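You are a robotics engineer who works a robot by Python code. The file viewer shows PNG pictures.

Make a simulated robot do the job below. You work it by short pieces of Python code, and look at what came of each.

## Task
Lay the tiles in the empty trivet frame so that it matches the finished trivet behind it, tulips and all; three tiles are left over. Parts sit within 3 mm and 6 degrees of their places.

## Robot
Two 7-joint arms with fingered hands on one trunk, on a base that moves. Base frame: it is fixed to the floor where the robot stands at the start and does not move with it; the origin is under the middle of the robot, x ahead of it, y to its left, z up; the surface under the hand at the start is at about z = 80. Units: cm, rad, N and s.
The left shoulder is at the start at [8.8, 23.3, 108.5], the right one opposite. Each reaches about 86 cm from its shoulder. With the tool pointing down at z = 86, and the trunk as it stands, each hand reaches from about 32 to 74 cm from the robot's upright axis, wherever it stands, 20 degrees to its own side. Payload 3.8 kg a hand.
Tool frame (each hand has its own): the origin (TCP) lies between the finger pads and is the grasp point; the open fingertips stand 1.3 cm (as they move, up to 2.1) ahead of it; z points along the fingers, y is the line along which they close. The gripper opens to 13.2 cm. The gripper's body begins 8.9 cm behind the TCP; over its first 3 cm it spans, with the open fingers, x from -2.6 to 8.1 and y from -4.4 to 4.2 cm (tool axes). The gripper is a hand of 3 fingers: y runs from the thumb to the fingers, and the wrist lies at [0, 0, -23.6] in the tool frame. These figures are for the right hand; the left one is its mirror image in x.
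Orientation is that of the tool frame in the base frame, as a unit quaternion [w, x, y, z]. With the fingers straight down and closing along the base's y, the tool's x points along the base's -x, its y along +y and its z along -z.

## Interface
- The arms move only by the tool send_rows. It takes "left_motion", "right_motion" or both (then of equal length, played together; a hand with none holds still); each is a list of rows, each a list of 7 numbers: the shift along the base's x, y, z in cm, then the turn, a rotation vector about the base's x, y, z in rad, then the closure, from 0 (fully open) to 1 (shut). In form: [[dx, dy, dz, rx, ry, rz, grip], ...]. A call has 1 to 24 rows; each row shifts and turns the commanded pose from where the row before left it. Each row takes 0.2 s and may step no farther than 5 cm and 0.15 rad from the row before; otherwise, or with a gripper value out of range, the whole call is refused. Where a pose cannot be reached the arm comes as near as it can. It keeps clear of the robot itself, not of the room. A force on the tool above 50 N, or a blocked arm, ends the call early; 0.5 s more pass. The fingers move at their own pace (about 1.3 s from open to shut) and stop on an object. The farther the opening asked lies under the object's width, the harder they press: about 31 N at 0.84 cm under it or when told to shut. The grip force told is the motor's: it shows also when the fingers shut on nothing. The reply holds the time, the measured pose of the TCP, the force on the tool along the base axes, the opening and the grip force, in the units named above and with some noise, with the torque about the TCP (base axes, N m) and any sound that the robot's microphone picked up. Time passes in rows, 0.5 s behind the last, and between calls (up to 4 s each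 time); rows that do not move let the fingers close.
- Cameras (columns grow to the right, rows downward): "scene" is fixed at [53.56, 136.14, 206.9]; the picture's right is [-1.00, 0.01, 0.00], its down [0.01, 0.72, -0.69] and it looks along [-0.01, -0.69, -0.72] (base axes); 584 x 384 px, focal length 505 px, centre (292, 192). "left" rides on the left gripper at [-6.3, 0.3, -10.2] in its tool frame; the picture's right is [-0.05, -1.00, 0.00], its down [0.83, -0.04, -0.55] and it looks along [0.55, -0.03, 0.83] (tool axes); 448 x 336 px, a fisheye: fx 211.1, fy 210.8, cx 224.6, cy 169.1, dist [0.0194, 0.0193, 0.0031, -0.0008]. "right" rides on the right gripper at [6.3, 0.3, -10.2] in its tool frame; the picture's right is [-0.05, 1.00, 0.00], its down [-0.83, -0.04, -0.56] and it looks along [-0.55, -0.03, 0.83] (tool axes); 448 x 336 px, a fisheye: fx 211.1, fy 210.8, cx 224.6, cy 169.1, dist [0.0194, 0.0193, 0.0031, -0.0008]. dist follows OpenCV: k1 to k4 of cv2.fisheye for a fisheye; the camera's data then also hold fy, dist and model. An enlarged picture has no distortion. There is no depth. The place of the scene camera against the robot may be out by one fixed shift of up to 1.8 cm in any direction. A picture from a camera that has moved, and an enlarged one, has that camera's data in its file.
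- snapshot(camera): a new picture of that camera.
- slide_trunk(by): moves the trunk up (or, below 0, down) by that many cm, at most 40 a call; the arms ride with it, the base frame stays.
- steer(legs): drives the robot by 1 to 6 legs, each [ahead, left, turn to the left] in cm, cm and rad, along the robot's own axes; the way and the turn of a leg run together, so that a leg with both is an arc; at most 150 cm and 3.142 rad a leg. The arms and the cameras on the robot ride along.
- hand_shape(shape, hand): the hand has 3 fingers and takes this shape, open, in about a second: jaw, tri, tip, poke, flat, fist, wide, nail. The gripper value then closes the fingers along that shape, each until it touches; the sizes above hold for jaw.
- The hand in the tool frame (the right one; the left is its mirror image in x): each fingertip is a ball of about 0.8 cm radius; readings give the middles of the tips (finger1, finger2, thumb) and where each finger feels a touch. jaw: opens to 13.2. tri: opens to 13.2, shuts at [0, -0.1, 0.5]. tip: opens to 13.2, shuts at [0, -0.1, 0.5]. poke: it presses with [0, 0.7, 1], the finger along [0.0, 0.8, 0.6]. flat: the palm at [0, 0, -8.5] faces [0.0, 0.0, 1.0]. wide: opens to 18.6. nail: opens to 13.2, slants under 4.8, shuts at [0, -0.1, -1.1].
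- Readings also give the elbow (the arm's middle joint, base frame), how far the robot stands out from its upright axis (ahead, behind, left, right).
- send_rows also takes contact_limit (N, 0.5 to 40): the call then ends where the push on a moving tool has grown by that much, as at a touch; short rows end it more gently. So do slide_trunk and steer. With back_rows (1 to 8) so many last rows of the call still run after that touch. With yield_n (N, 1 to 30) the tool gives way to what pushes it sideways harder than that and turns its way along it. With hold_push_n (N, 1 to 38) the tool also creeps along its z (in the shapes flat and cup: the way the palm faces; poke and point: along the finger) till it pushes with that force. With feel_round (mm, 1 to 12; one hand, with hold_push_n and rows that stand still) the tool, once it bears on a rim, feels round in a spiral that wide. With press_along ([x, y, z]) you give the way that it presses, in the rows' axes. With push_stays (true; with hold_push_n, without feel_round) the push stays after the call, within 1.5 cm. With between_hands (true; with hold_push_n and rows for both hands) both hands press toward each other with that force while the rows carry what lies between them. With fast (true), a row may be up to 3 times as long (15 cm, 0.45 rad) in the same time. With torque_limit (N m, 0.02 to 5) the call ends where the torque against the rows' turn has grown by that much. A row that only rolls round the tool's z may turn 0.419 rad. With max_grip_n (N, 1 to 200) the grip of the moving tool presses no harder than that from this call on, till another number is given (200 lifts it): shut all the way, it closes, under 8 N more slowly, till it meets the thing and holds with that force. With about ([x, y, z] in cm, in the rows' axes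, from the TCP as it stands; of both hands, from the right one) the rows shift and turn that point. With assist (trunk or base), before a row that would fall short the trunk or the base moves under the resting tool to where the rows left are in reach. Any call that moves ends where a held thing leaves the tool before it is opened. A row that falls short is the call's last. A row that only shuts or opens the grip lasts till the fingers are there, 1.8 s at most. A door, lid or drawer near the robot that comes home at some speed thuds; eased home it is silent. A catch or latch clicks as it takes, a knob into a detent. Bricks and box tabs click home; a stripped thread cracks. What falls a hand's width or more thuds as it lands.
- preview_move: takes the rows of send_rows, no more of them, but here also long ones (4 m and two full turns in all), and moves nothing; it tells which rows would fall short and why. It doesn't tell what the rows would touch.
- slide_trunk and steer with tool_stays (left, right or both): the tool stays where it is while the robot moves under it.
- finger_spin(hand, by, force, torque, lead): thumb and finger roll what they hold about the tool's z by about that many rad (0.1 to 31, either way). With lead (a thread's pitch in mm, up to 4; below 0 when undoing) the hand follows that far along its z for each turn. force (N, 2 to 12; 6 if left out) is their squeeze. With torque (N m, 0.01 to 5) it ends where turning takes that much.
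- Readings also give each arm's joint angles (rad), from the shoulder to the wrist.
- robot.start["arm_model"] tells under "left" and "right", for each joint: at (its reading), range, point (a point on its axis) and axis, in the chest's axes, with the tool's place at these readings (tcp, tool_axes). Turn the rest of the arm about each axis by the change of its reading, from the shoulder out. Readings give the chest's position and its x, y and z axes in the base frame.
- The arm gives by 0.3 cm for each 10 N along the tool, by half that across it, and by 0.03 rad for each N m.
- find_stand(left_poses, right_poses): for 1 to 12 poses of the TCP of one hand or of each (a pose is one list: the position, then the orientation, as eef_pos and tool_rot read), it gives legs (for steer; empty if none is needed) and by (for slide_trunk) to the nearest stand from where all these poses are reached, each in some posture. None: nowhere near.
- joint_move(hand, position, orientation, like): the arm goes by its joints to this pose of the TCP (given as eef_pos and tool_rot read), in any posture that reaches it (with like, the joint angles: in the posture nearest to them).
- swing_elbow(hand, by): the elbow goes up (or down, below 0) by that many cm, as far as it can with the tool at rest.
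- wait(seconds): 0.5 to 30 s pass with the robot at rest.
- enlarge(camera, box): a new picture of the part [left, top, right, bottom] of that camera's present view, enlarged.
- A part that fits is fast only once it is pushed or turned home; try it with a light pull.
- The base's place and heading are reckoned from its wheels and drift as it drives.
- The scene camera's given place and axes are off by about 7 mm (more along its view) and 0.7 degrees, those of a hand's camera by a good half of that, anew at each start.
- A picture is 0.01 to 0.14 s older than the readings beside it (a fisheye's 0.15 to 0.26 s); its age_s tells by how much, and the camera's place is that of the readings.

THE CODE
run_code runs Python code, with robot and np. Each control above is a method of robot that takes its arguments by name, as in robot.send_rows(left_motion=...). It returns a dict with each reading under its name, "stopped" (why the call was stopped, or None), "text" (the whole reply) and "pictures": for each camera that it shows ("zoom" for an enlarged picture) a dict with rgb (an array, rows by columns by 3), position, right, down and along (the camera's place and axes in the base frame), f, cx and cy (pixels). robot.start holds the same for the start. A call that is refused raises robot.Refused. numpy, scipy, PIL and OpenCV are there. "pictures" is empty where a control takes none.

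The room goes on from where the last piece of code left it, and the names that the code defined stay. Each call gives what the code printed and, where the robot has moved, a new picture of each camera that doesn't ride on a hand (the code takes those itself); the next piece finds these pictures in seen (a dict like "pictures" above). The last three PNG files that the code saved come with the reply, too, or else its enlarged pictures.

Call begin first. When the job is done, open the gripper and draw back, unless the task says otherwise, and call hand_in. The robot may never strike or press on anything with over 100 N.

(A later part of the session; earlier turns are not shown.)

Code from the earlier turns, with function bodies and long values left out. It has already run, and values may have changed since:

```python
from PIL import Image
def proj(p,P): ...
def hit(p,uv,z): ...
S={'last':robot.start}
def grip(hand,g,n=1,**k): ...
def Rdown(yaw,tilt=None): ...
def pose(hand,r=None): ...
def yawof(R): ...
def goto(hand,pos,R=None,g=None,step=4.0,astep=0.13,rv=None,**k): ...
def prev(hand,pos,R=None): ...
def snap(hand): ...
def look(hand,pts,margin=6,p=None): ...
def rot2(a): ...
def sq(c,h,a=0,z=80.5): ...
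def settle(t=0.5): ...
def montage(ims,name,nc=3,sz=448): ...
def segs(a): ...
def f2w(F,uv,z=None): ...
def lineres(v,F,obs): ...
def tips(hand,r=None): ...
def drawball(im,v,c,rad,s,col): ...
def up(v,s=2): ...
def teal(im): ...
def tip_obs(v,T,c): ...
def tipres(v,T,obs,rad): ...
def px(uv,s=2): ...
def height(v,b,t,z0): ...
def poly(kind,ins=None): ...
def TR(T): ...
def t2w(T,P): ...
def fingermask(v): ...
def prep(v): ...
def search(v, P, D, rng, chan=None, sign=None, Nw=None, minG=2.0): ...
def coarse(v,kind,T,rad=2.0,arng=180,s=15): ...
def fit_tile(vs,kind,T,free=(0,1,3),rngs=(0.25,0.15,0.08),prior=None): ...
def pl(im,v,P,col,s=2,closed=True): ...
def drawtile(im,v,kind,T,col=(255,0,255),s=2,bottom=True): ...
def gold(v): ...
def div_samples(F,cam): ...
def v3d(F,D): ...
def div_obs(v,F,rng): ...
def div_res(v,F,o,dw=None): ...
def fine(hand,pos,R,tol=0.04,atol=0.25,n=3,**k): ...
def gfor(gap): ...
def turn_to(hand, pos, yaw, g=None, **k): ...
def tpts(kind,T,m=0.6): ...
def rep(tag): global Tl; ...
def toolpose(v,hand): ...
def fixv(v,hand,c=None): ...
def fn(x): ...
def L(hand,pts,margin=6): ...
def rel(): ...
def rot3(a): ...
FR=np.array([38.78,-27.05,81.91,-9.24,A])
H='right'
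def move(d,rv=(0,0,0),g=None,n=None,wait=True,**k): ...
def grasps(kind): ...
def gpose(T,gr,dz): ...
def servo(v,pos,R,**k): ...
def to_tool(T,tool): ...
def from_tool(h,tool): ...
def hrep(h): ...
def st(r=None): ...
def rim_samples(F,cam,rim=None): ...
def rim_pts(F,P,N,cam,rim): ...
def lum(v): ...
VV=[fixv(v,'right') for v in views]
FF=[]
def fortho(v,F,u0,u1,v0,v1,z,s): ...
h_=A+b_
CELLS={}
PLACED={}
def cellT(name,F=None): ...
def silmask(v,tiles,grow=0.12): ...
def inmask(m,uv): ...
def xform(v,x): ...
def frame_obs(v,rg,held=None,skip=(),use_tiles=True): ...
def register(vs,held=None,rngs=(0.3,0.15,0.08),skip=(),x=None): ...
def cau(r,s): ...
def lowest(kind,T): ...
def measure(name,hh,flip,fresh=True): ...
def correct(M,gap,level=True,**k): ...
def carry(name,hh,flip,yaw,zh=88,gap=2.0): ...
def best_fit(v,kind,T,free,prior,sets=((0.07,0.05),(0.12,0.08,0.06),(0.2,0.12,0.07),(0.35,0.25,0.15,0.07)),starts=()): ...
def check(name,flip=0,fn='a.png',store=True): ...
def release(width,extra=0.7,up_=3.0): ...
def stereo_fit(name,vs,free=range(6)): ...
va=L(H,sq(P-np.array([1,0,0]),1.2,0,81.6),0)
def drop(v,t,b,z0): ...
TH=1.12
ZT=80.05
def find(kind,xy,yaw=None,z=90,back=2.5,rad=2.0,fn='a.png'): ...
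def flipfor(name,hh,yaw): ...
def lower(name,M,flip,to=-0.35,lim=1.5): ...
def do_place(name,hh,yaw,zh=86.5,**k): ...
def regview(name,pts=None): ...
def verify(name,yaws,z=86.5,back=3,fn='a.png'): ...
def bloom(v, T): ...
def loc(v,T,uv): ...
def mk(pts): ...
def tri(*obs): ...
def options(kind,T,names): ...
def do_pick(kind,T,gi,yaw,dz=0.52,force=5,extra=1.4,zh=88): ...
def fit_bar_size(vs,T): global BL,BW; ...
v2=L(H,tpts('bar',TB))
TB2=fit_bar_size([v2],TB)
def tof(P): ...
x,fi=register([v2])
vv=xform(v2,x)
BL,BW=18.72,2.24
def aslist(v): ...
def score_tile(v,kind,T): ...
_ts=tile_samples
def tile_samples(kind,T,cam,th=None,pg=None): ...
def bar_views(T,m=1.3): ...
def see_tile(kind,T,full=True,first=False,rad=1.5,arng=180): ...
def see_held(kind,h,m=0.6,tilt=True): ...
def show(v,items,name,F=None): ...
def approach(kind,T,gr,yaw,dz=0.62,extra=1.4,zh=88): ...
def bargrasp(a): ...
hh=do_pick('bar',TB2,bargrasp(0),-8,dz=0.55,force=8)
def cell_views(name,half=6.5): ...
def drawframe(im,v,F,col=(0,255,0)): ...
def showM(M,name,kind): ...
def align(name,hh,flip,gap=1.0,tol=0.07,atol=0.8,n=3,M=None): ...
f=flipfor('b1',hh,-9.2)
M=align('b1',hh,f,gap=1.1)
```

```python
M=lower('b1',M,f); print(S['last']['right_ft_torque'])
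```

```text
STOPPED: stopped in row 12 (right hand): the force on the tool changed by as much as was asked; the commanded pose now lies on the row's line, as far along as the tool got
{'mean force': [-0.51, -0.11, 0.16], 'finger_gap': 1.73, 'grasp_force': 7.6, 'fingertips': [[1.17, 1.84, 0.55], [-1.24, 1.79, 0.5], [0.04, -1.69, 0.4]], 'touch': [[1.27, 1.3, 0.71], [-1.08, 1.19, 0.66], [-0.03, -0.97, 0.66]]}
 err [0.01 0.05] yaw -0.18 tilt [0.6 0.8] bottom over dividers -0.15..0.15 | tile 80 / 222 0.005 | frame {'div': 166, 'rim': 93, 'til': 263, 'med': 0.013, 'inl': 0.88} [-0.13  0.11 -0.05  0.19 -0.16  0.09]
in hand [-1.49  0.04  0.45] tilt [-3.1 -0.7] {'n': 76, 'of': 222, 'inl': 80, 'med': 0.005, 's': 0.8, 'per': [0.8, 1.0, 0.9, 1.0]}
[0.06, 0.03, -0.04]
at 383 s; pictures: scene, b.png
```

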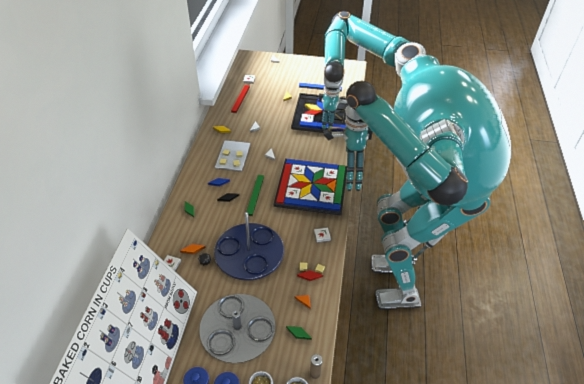

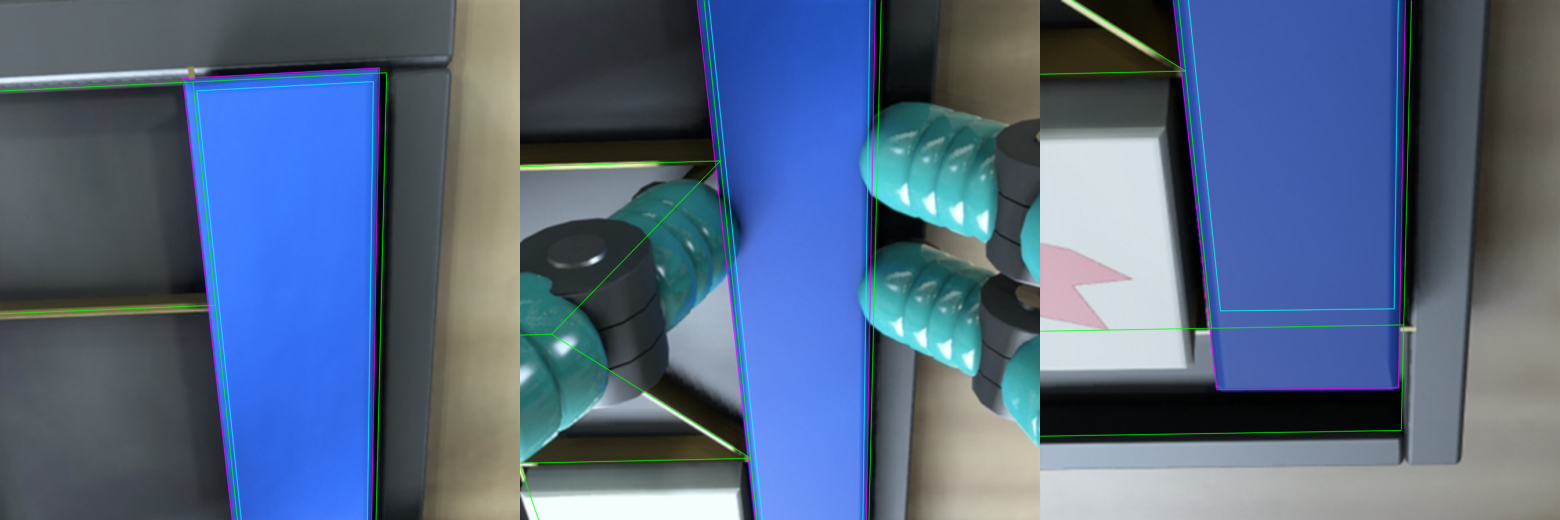

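```python
release(BW,0.6); vs=verify('b1',[-9,-99],z=89,back=2.5,fn='a.png')
```

```text
{'mean force': [0.22, 0.61, -0.2], 'finger_gap': 2.81, 'grasp_force': 0.1, 'fingertips': [[1.18, 2.29, 0.56], [-1.23, 2.24, 0.48], [-0.05, -2.23, 0.55]]}
b1 off [-0.02 -0.04 -0.05] dz 0.05 med 0.007 n 132 | free: dz 0.07 tilt [ 1.2 -0.1] med 0.006
at 392 s; pictures: scene, a.png
```

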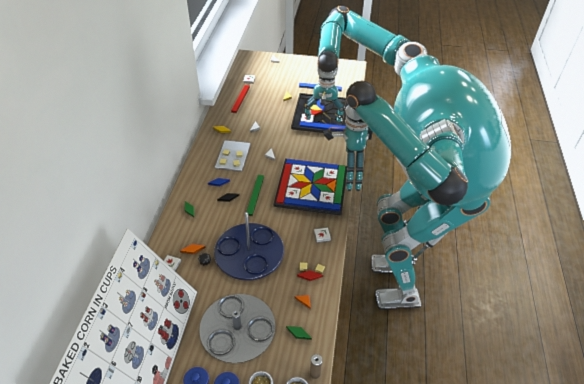

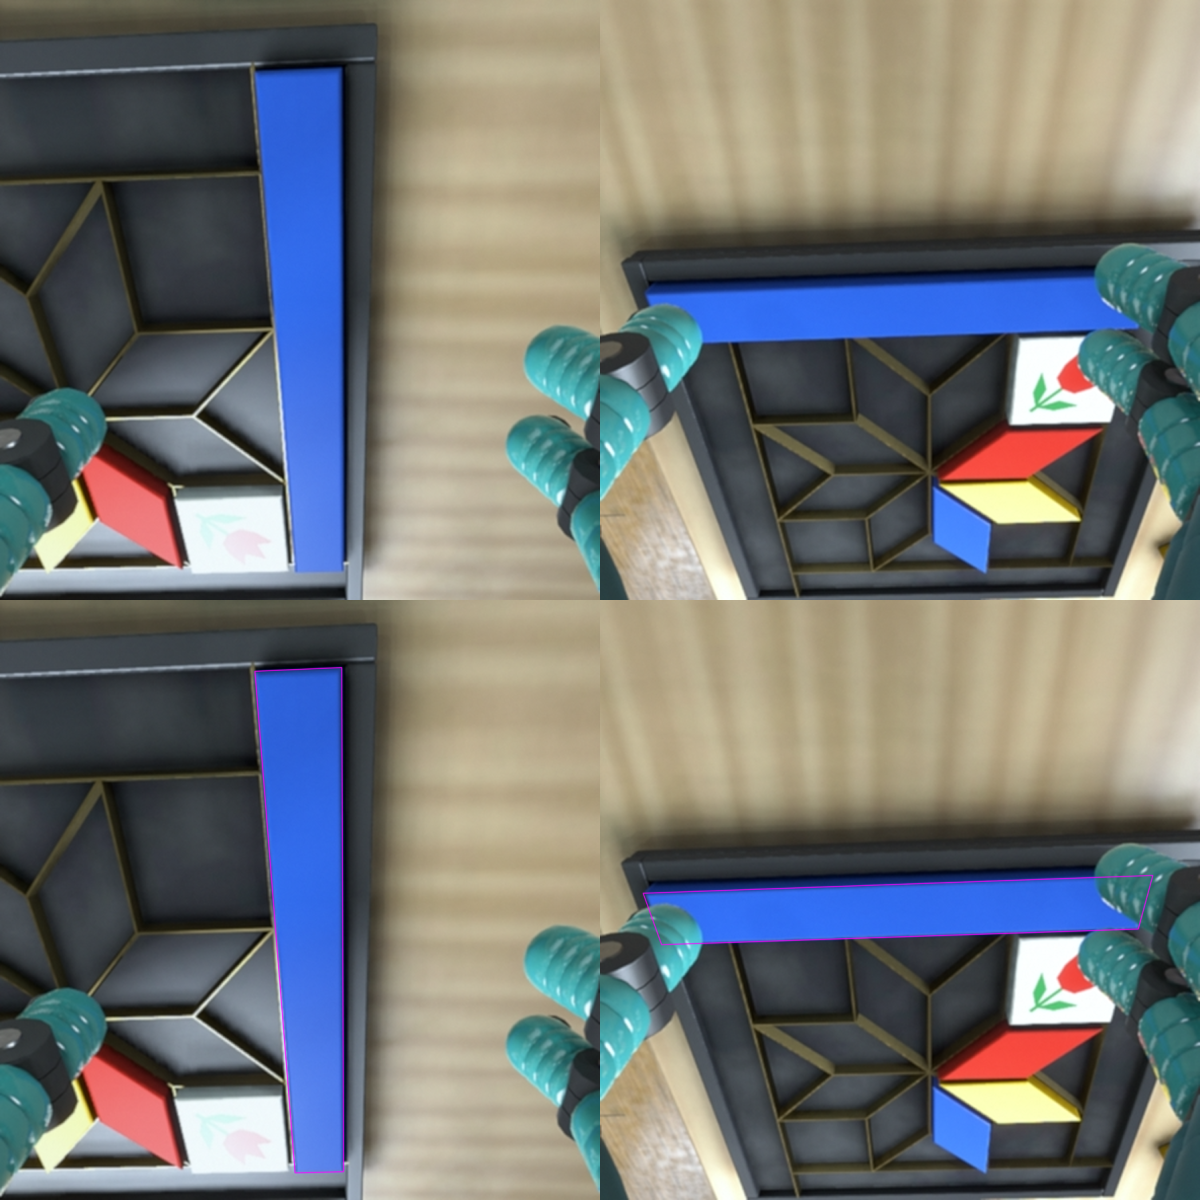

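```python
def find_bar(xy,a,yaw,z=90):
    p0,_=pose(H)
    if p0[2]<z-.5: goto(H,[p0[0],p0[1],z],step=2)
    R=Rdown(yaw); turn_to(H,np.r_[xy,z]+R[:,0]*2,yaw,g=0.25); settle(.6)
    T=np.r_[xy,ZT+TH,a,0,0]; v=L(H,tpts('bar',T,2)); T=coarse(v,'bar',T,rad=2,arng=10); T,inf=best_fit(v,'bar',T,(0,1,3),None); print(T.round(2),inf); show(v,[('bar',T)],'c.png'); return T
def place_bar(name,hh,yaw):
    f=flipfor(name,hh,yaw); carry(name,hh,f,yaw,zh=86.5)
    M=align(name,hh,f,gap=1.1); return lower(name,M,f),f
TB=find_bar([39,-46.5],-7,-7)
hh=do_pick('bar',TB,bargrasp(0),-7,dz=0.55,force=8)
M,f=place_bar('b3',hh,-9.2)
```

```text
goto err [ 0.12  0.11 -0.28] 0.42
[ 39.12 -46.3   81.17  -8.67   0.     0.  ] {'n': 74, 'of': 74, 'inl': 60, 'med': 0.011, 's': 0.66, 'per': [0.8, 1.0, 1.0, 0.3]}
hover [ 39.08 -46.3   81.25  -8.75   0.     0.  ] {'n': 82, 'of': 222, 'inl': 87, 'med': 0.005, 's': 0.92, 'per': [1.0, 1.0, 1.0, 1.0]}
down [ 39.13 -46.34  81.34  -8.67   0.     0.  ] {'n': 84, 'of': 222, 'inl': 90, 'med': 0.006, 's': 0.9, 'per': [1.0, 1.0, 1.0, 1.0]} err [-0.04 -0.05  0.01] 0.32 tcp z 81.89
in hand [-1.48 -0.09  0.54] tilt [0.3 0.2]
{'mean force': [-0.15, -0.21, 0.42], 'finger_gap': 1.88, 'grasp_force': 8.4, 'fingertips': [[1.24, 1.76, 0.5], [-1.29, 1.65, 0.49], [0.05, -1.79, 0.34]], 'touch': [[1.24, 1.13, 0.6], [-1.23, 1.04, 0.58], [0.01, -1.18, 0.56]]}
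STOPPED: stopped in row 4 (right hand): the held thing left the tool; the commanded pose is now the measured one
Traceback (most recent call last):
  File "code51", line 11, in <module>
    hh=do_pick('bar',TB,bargrasp(0),-7,dz=0.55,force=8)
  File "code43", line 12, in do_pick
    if r.get('stopped') or S['last']['right_finger_gap']<0.8: raise Exception('lost')
                                                              ^^^^^^^^^^^^^^^^^^^^^^^
Exception: lost
at 405 s; pictures: scene, c.png
```

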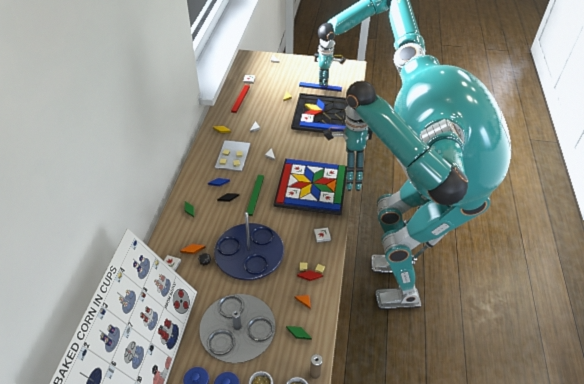

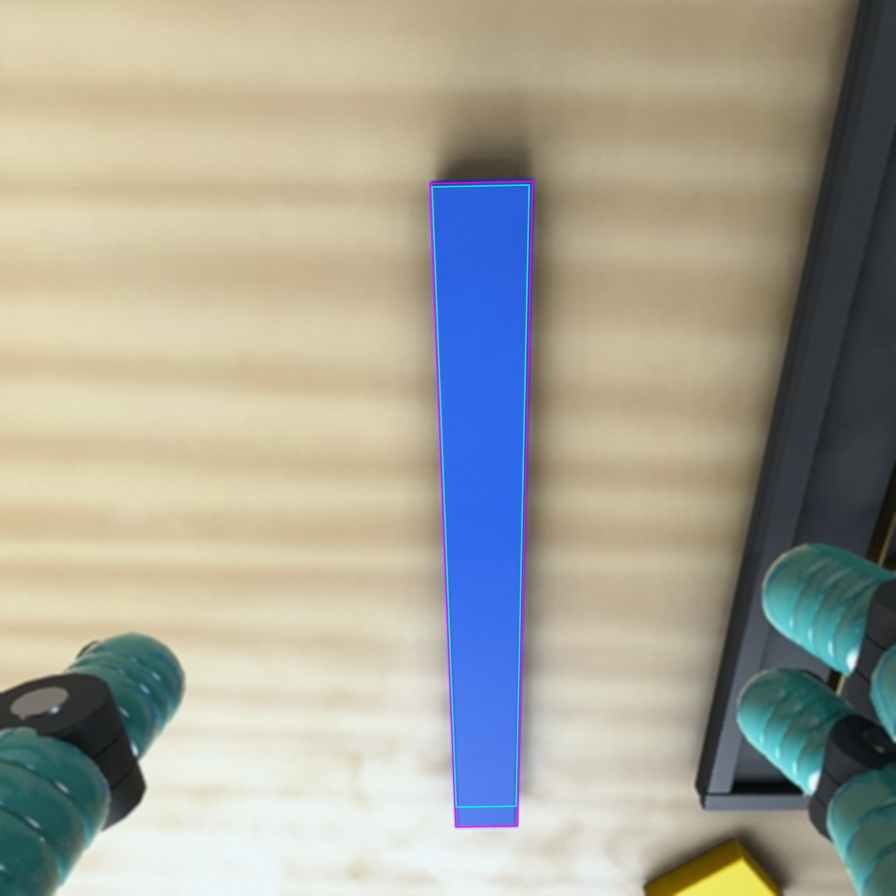

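```python
def approach(kind,T,gr,yaw,dz=0.47,extra=1.4,zh=88):
    T=np.array(T,float); T[2]=ZT+TH
    pos,R=gpose(T,gr,0); pos[2]=zh
    turn_to(H,pos,yaw,g=gfor(gr[2]+extra))
    pos[2]=83.6; goto(H,pos,R,step=2); settle(.6)
    T,inf,v=see_tile(kind,T); print('hover',T.round(2),inf)
    if inf['s']<0.45 or abs(T[2]-ZT-TH)>0.5: show(v,[(kind,T)],'a.png'); raise Exception('poor fit')
    zb=ZT+TH+0.25*(T[2]-ZT-TH); T,inf=fit_tile(v.get('all',v),kind,np.r_[T[:2],zb,T[3:]],rngs=(0.2,0.1))
    pos,R=gpose(T,gr,dz); r=servo(v,pos,R,contact_limit=3)
    T,inf,v=see_tile(kind,np.r_[T[:2],zb,T[3:]])
    for i in range(2):
        pos,R=gpose(T,gr,dz); p,Rc=v['tool']; pos[2]=ZT+TH+0.25*(T[2]-ZT-TH)+dz
        print('down',T.round(2),inf['s'],'err',(pos-p).round(2),round(yawof(R)-yawof(Rc),2),'tcp z',round(p[2],2))
        if np.linalg.norm((pos-p)[:2])<0.18 and -0.12<pos[2]-p[2]<0.2: break
        servo(v,pos,R,contact_limit=3); T,inf,v=see_tile(kind,T)
    return T,v
def do_pick(kind,T,gi,yaw,dz=0.47,force=5,extra=1.4,zh=88):
    gr=grasps(kind)[gi] if isinstance(gi,int) else gi
    y=T[3]+gr[0]; y+=360*round((yaw-y)/360); assert abs(y-yaw)<12,(y,yaw)
    T,v=approach(kind,T,gr,y,dz=dz,extra=extra,zh=zh)
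    h0=to_tool(T,v['tool']); print(hrep(h0),'tcp z',round(v['tool'][0][2],2))
    grip(H,1.0,max_grip_n=force); settle(.5); print(st())
    r=move([0,0,1.5],n=4)
    if r.get('stopped') or S['last']['right_finger_gap']<0.8: raise Exception('lost')
    S['wide']=True; T,inf,v,h2=see_held(kind,(h0[0]*[1,0,1]+[0,h0[0][1]-0.05,0],h0[1])); S['wide']=False
    print('lifted',hrep(h2),inf); show(v,[(kind,T)],'a.png'); S['h']=h2
    if inf['s']<0.45: raise Exception('poor fit in hand')
    return h2
def bargrasp(a): return (a,rot2(a)@np.array([-1.35,0]),BW)
move([0,0,2],n=2)
TB=find_bar(TB[:2],TB[3],-8)
hh=do_pick('bar',TB,bargrasp(0),-8,dz=0.45,force=9)
```

```text
[ 39.   -46.52  81.17 -10.64   0.     0.  ] {'n': 74, 'of': 74, 'inl': 61, 'med': 0.01, 's': 0.64, 'per': [0.9, 0.9, 1.0, 0.0]}
goto err [ 0.31 -0.    0.01] 0.5
hover [ 39.04 -46.45  81.2  -10.67   0.     0.  ] {'n': 82, 'of': 222, 'inl': 88, 'med': 0.006, 's': 0.93, 'per': [1.0, 1.0, 1.0, 1.0]}
down [ 39.04 -46.5   81.25 -10.74   0.     0.  ] 0.92 err [ 0.01  0.01 -0.04] 0.27 tcp z 81.68
in hand [-1.35 -0.04  0.43] tilt [0.  0.3] tcp z 81.68
{'mean force': [0.06, -0.61, 0.13], 'finger_gap': 1.69, 'grasp_force': 8.7, 'fingertips': [[1.21, 1.86, 0.44], [-1.26, 1.73, 0.64], [-0.02, -1.69, 0.48]], 'touch': [[1.23, 1.14, 0.49], [-1.12, 1.11, 0.51], [-0.02, -1.07, 0.47]]}
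lifted in hand [-1.36 -0.    0.41] tilt [-1.7  0.8] {'n': 79, 'of': 222, 'inl': 83, 'med': 0.003, 's': 0.87, 'per': [0.8, 1.0, 0.9, 1.0]}
at 416 s; pictures: scene, c.png, a.png
```

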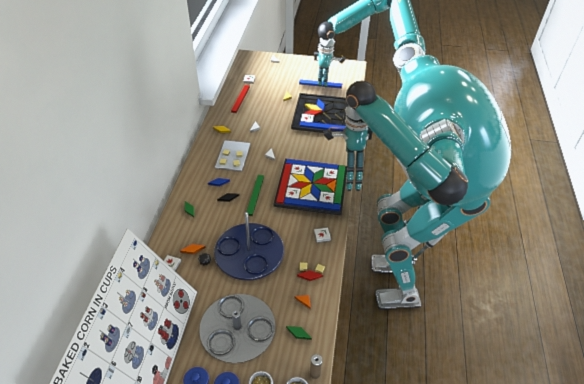

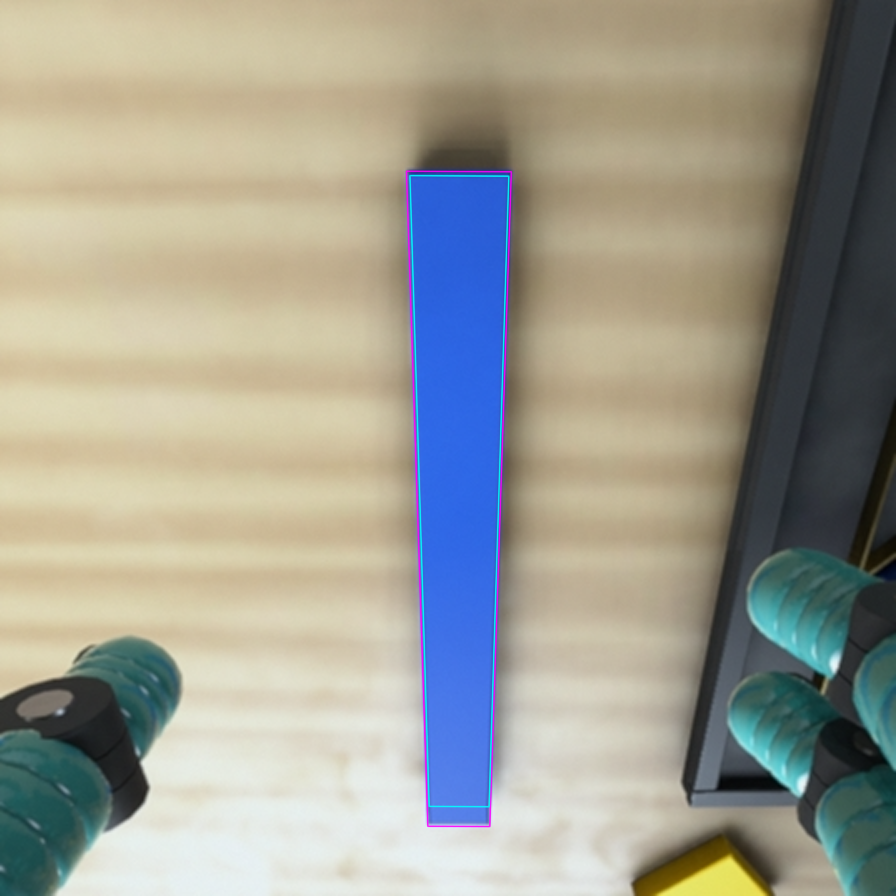

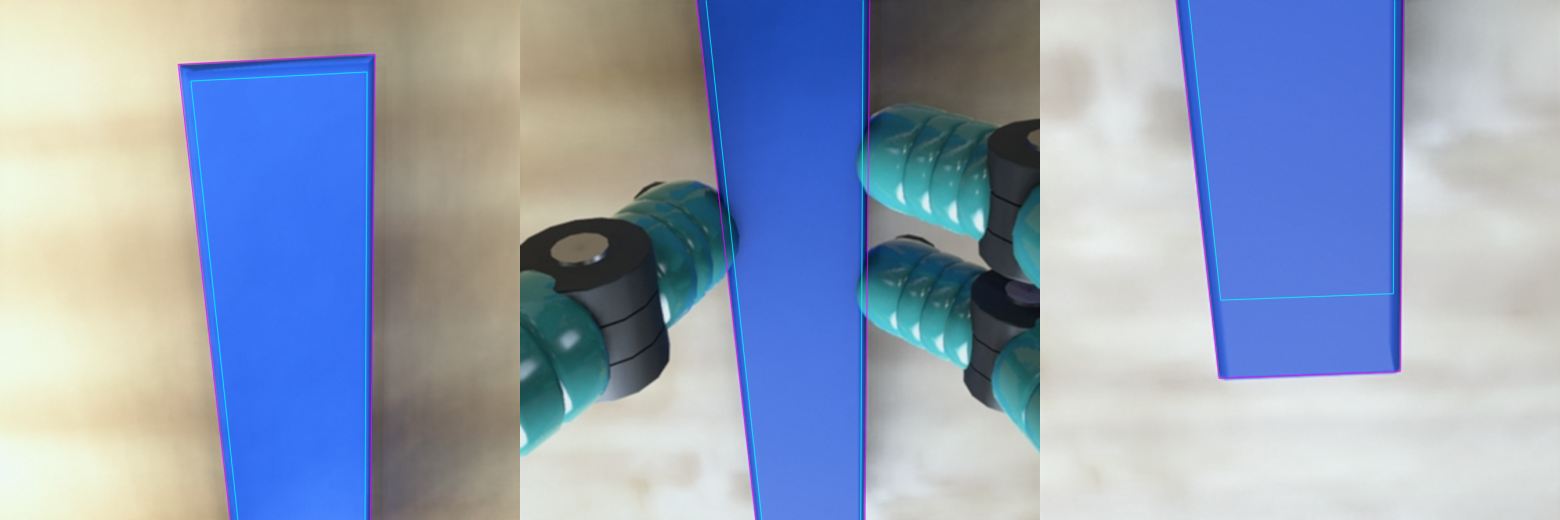

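```python
M,f=place_bar('b3',hh,-9.2)
```

```text
err [0.03 0.1 ] yaw 0.20 tilt [-0.1  1. ] bottom over dividers 1.73..2.05 | tile 80 / 222 0.004 | frame {'div': 156, 'rim': 111, 'til': 241, 'med': 0.01, 'inl': 0.9} [ 0.   -0.06 -0.13  0.13 -0.17 -0.02]
 err [-0.04 -0.04] yaw 0.15 tilt [-0.   0.1] bottom over dividers 1.10..1.13 | tile 76 / 222 0.003 | frame {'div': 155, 'rim': 109, 'til': 235, 'med': 0.011, 'inl': 0.88} [ 0.01  0.   -0.08  0.18 -0.16  0.03]
STOPPED: stopped in row 14 (right hand): the force on the tool changed by as much as was asked; the commanded pose now lies on the row's line, as far along as the tool got
{'mean force': [-0.18, -0.04, 0.48], 'finger_gap': 1.78, 'grasp_force': 9.6, 'fingertips': [[1.18, 1.73, 0.46], [-1.18, 1.66, 0.43], [-0.05, -1.73, 0.41]], 'touch': [[1.18, 1.21, 0.53], [-1.13, 1.08, 0.5], [0.06, -1.19, 0.66]]}
 err [ 0.02 -0.05] yaw 0.10 tilt [-0.3  0.3] bottom over dividers -0.09..0.02 | tile 82 / 222 0.004 | frame {'div': 152, 'rim': 105, 'til': 227, 'med': 0.011, 'inl': 0.88} [ 0.01  0.   -0.1   0.14 -0.22  0.02]
in hand [-1.36 -0.04  0.36] tilt [-1.3  0.6] {'n': 76, 'of': 222, 'inl': 82, 'med': 0.004, 's': 0.82, 'per': [0.8, 1.0, 0.9, 1.0]}
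at 425 s; pictures: scene, b.png
```

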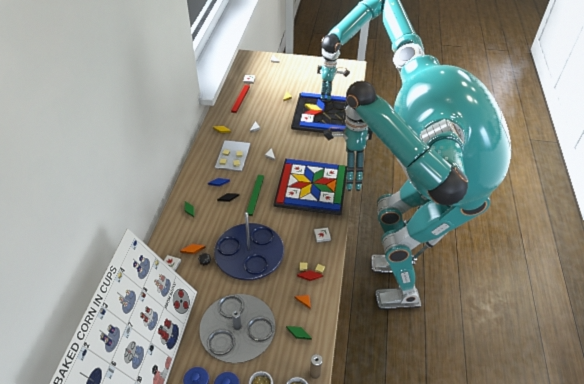

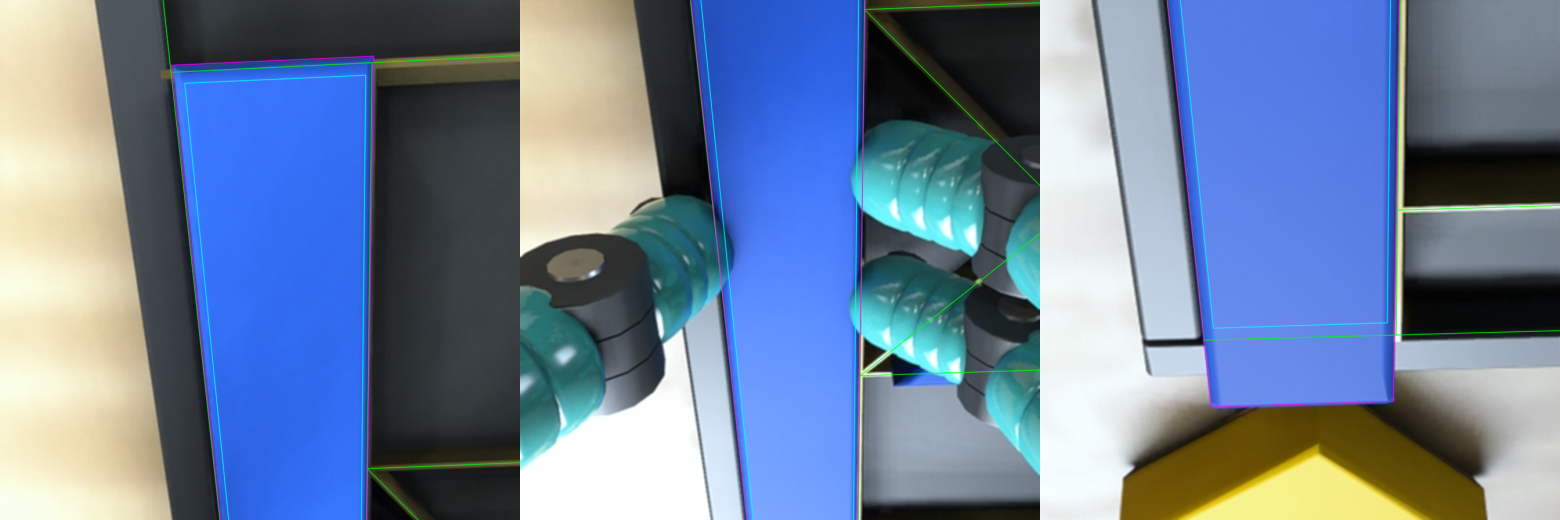

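```python
release(BW,0.6); vs=verify('b3',[-9,81],z=89,back=2.5,fn='a.png')
TD=find('tr',[59.1,-3.1],30,z=89,back=2,fn='b.png'); options('tr',TD,['t0','t1','t3'])
```

```text
{'mean force': [0.29, 0.32, 0.2], 'finger_gap': 2.63, 'grasp_force': 0.0, 'fingertips': [[1.23, 2.2, 0.53], [-1.17, 2.19, 0.6], [-0.03, -2.31, 0.37]]}
goto err [ 0.24  0.13 -0.14] 0.48
goto err [-0.16 -0.28  0.24] 0.38
b3 off [0.02 0.03 0.15] dz -0.05 med 0.008 n 131 | free: dz -0.05 tilt [ 1.4 -0.1] med 0.005
[59.83 -2.74 81.17 13.94  0.    0.  ] {'n': 68, 'of': 68, 'inl': 74, 'med': 0.002, 's': 0.95, 'per': [1.0, 1.0, 1.0]}
grasp yaws [np.float64(-76.1)]
0 pick -76 {'t0': [81], 't1': [-189], 't3': [-9]}
at 437 s; pictures: scene, a.png, b.png
```

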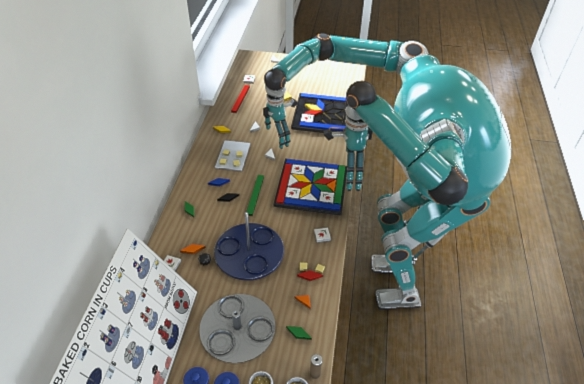

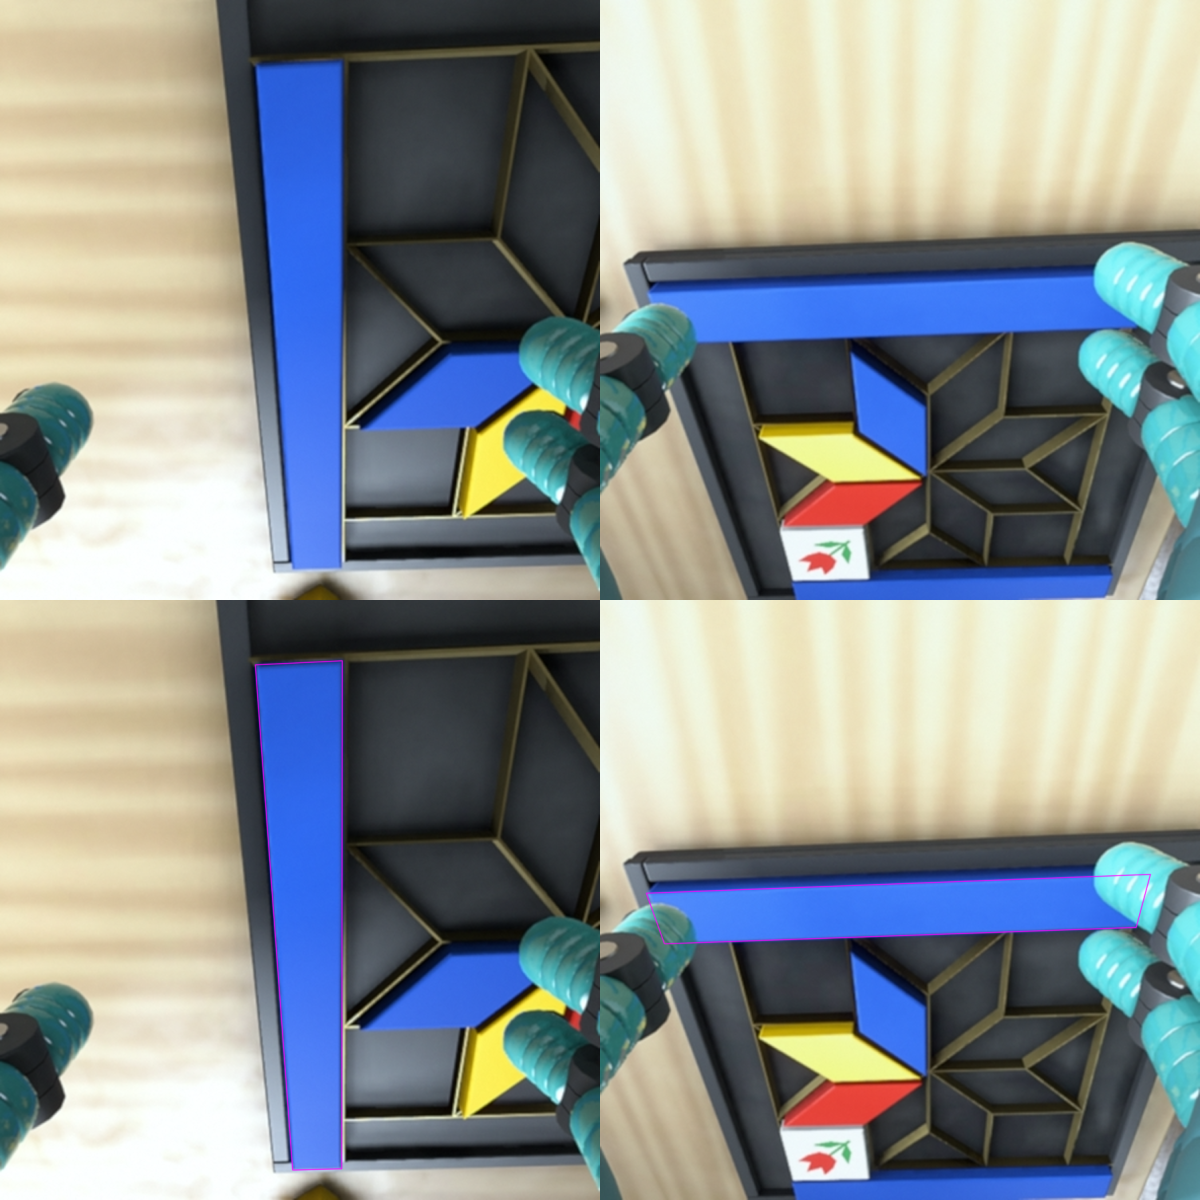

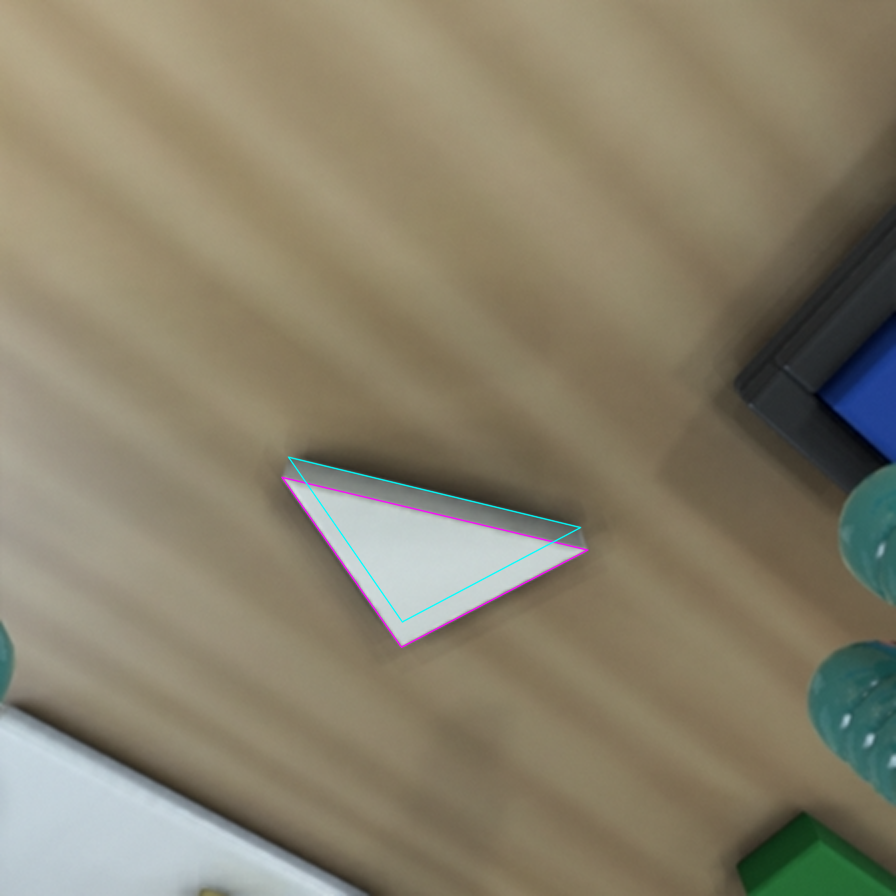

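```python
hh=do_pick('tr',TD,0,-76)
```

```text
hover [59.75 -2.89 81.11 13.81  0.    0.  ] {'n': 62, 'of': 62, 'inl': 68, 'med': 0.001, 's': 0.94, 'per': [0.9, 1.0, 1.0]}
down [59.79 -2.82 81.13 13.85  0.    0.  ] 0.98 err [ 0.15 -0.05 -0.08] -0.31 tcp z 81.71
in hand [-0.08  0.26  0.58] tilt [ 0.2 -0.1] tcp z 81.71
{'mean force': [-0.29, 0.26, 0.59], 'finger_gap': 1.68, 'grasp_force': 5.0, 'fingertips': [[1.22, 1.44, 0.47], [-1.21, 1.51, 0.45], [0.01, -1.9, 0.47]], 'touch': [[0.69, 0.96, 0.61], [-0.7, 1.16, 0.53], [-0.01, -1.19, 0.58]]}
lifted in hand [-0.07 -0.03  0.61] tilt [-0.2 -0.4] {'n': 42, 'of': 62, 'inl': 48, 'med': 0.002, 's': 0.62, 'per': [0.4, 0.8, 0.7]}
at 448 s; pictures: scene, a.png
```

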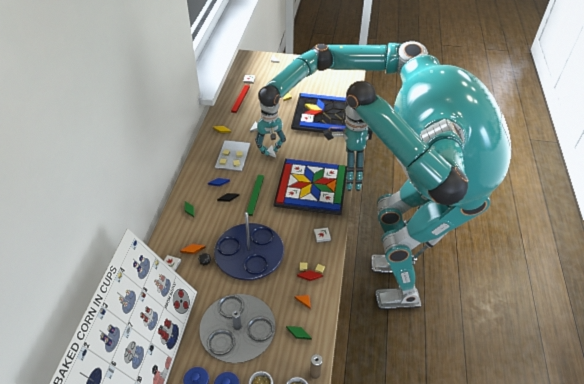

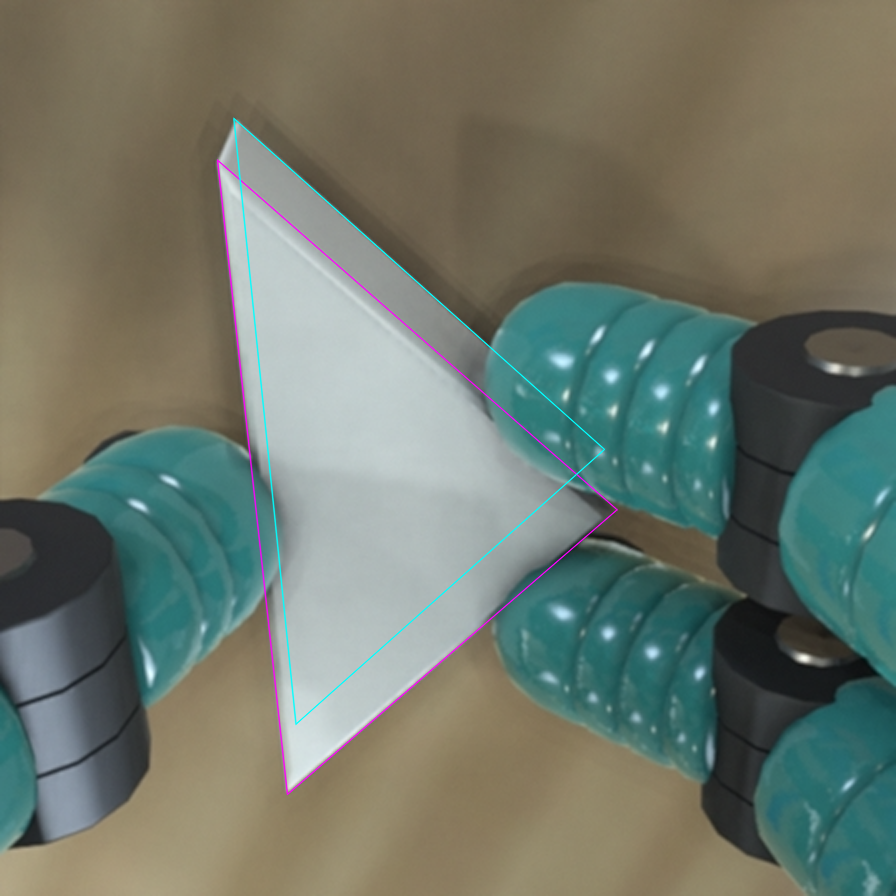

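```python
M,f=do_place('t3',hh,-9.2)
```

```text
err [-0.11 -0.11] yaw 0.41 tilt [1.2 0.2] bottom over dividers 1.90..1.98 | tile 46 / 62 0.002 | frame {'div': 150, 'rim': 90, 'til': 245, 'med': 0.01, 'inl': 0.85} [ 0.06 -0.01 -0.08 -0.02 -0.22  0.18]
 err [-0.08 -0.01] yaw -0.09 tilt [ 1.5 -0.3] bottom over dividers 0.94..1.02 | tile 49 / 62 0.002 | frame {'div': 150, 'rim': 86, 'til': 228, 'med': 0.011, 'inl': 0.84} [ 0.04  0.03 -0.11  0.11 -0.21  0.24]
 err [ 0.01 -0.  ] yaw -0.12 tilt [ 1.5 -0.4] bottom over dividers 1.20..1.30 | tile 49 / 62 0.002 | frame {'div': 148, 'rim': 82, 'til': 217, 'med': 0.011, 'inl': 0.83} [-0.   -0.06 -0.14  0.12 -0.14  0.13]
STOPPED: stopped in row 9 (right hand): the force on the tool changed by as much as was asked; the commanded pose now lies on the row's line, as far along as the tool got
{'mean force': [0.02, -0.12, -0.06], 'finger_gap': 1.72, 'grasp_force': 5.5, 'fingertips': [[1.22, 1.44, 0.47], [-1.21, 1.51, 0.45], [0.01, -1.9, 0.47]], 'touch': [[0.71, 1.08, 0.56], [-0.73, 1.09, 0.62], [-0.03, -1.25, 0.56]]}
 err [-0.05  0.14] yaw -0.15 tilt [ 1.6 -0.5] bottom over dividers 0.40..0.50 | tile 49 / 62 0.001 | frame {'div': 145, 'rim': 88, 'til': 232, 'med': 0.01, 'inl': 0.84} [ 0.03 -0.01 -0.07  0.06 -0.2   0.19]
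in hand [-0.07 -0.01  0.57] tilt [-0.4 -1.4] {'n': 43, 'of': 62, 'inl': 49, 'med': 0.001, 's': 0.62, 'per': [0.4, 0.8, 0.7]}
at 459 s; pictures: scene, b.png
```

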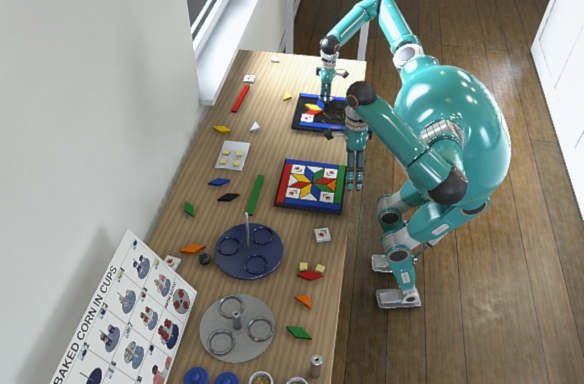

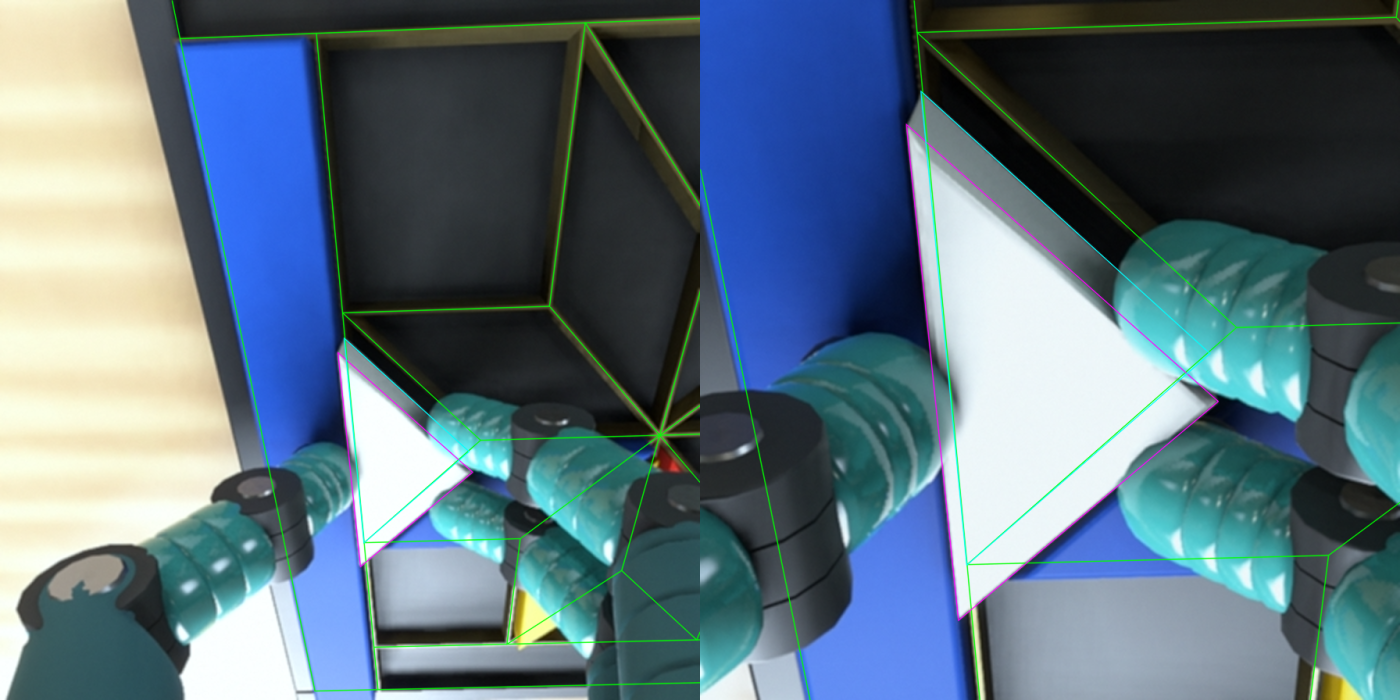

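```python
def touchup(name,M,flip,tol=0.065,n=4):
    zc=M['c'][2]
    for i in range(n):
        if np.linalg.norm(M['exy'])<tol or M['top']<-0.03: break
        dz=(zc+(0.15 if i%2==0 else 0.3))-M['c'][2]
        move([M['exy'][0],M['exy'][1],dz],[0,0,np.radians(M['ea'])],n=1); M=measure(name,M['h'],flip)
    return M
M=touchup('t3',M,f)
if np.linalg.norm(M['exy'])<0.08:
    release(2.1,0.6); vs=verify('t3',[-9,81],fn='a.png')
```

```text
err [ 0.06 -0.02] yaw -0.10 tilt [ 1.7 -0.5] bottom over dividers 0.55..0.65 | tile 48 / 62 0.001 | frame {'div': 140, 'rim': 84, 'til': 258, 'med': 0.011, 'inl': 0.86} [ 0.01 -0.02 -0.15  0.07 -0.19  0.19]
{'mean force': [-0.03, -0.33, -0.36], 'finger_gap': 2.57, 'grasp_force': 0.0, 'fingertips': [[1.19, 2.1, 0.62], [-1.2, 2.17, 0.53], [0.0, -2.33, 0.36]]}
t3 off [ 0.05  0.06 -0.35] dz -0.06 med 0.003 n 102 | free: dz -0.07 tilt [0.2 0.3] med 0.003
at 469 s; pictures: scene, a.png
```

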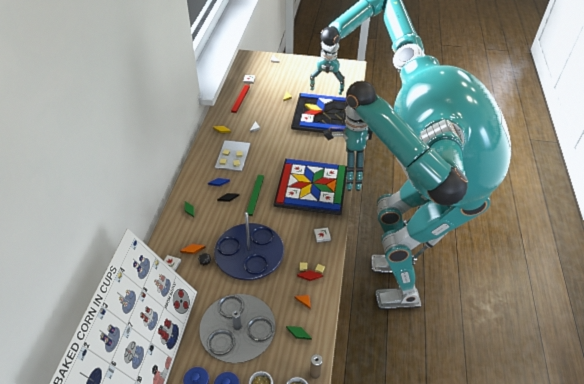

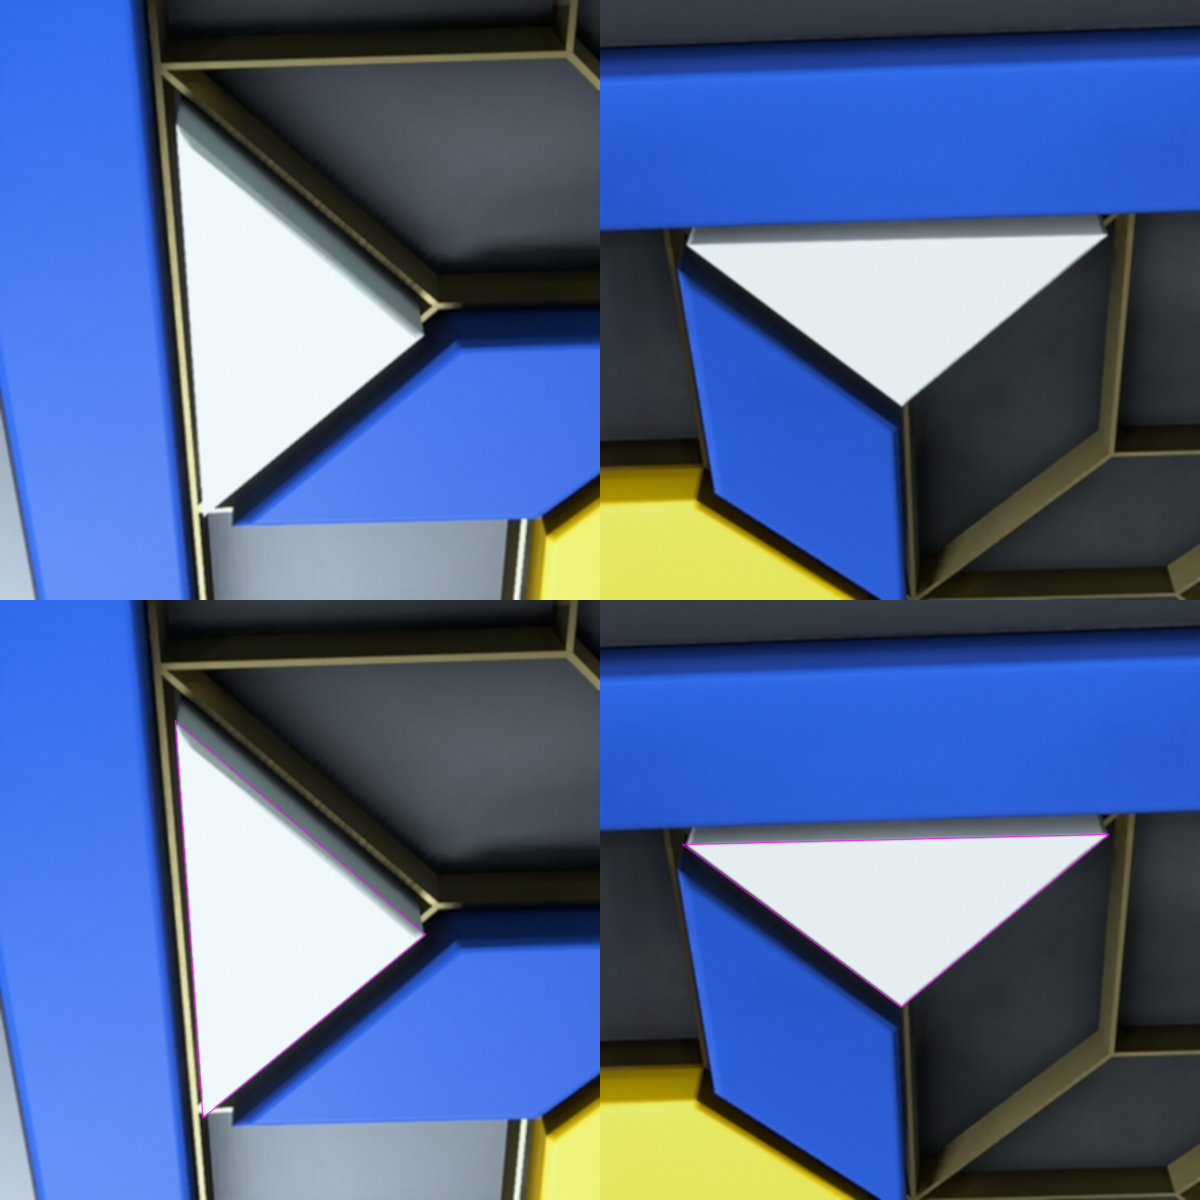

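```python
goto(H,pose(H)[0]+[0,0,3])
c=cellT('t1')
turn_to(H,[c[0],c[1],89],-150); print(S['last']['right_joint angles'])
print(prev(H,[c[0],c[1],83.5],Rdown(-189.2)).split('\n')[0]); print(prev(H,[c[0],c[1],83.5],Rdown(-194)).split('\n')[0])
TD=find('tr',[65.7,-19.1],-20,z=89,back=3,fn='b.png'); options('tr',TD,['t0','t1'])
```

```text
goto err [-0.22  0.17 -0.14] 0.28
[1.798, 1.396, -1.133, 2.269, 1.726, -1.56, 2.346]
every row is in reach
every row is in reach
[ 65.77 -18.73  81.17 161.65   0.     0.  ] {'n': 76, 'of': 76, 'inl': 81, 'med': 0.008, 's': 0.7, 'per': [0.8, 1.0, 1.0]}
grasp yaws [np.float64(71.6)]
0 pick 72 {'t0': [81], 't1': [-189]}
at 483 s; pictures: scene, b.png
```

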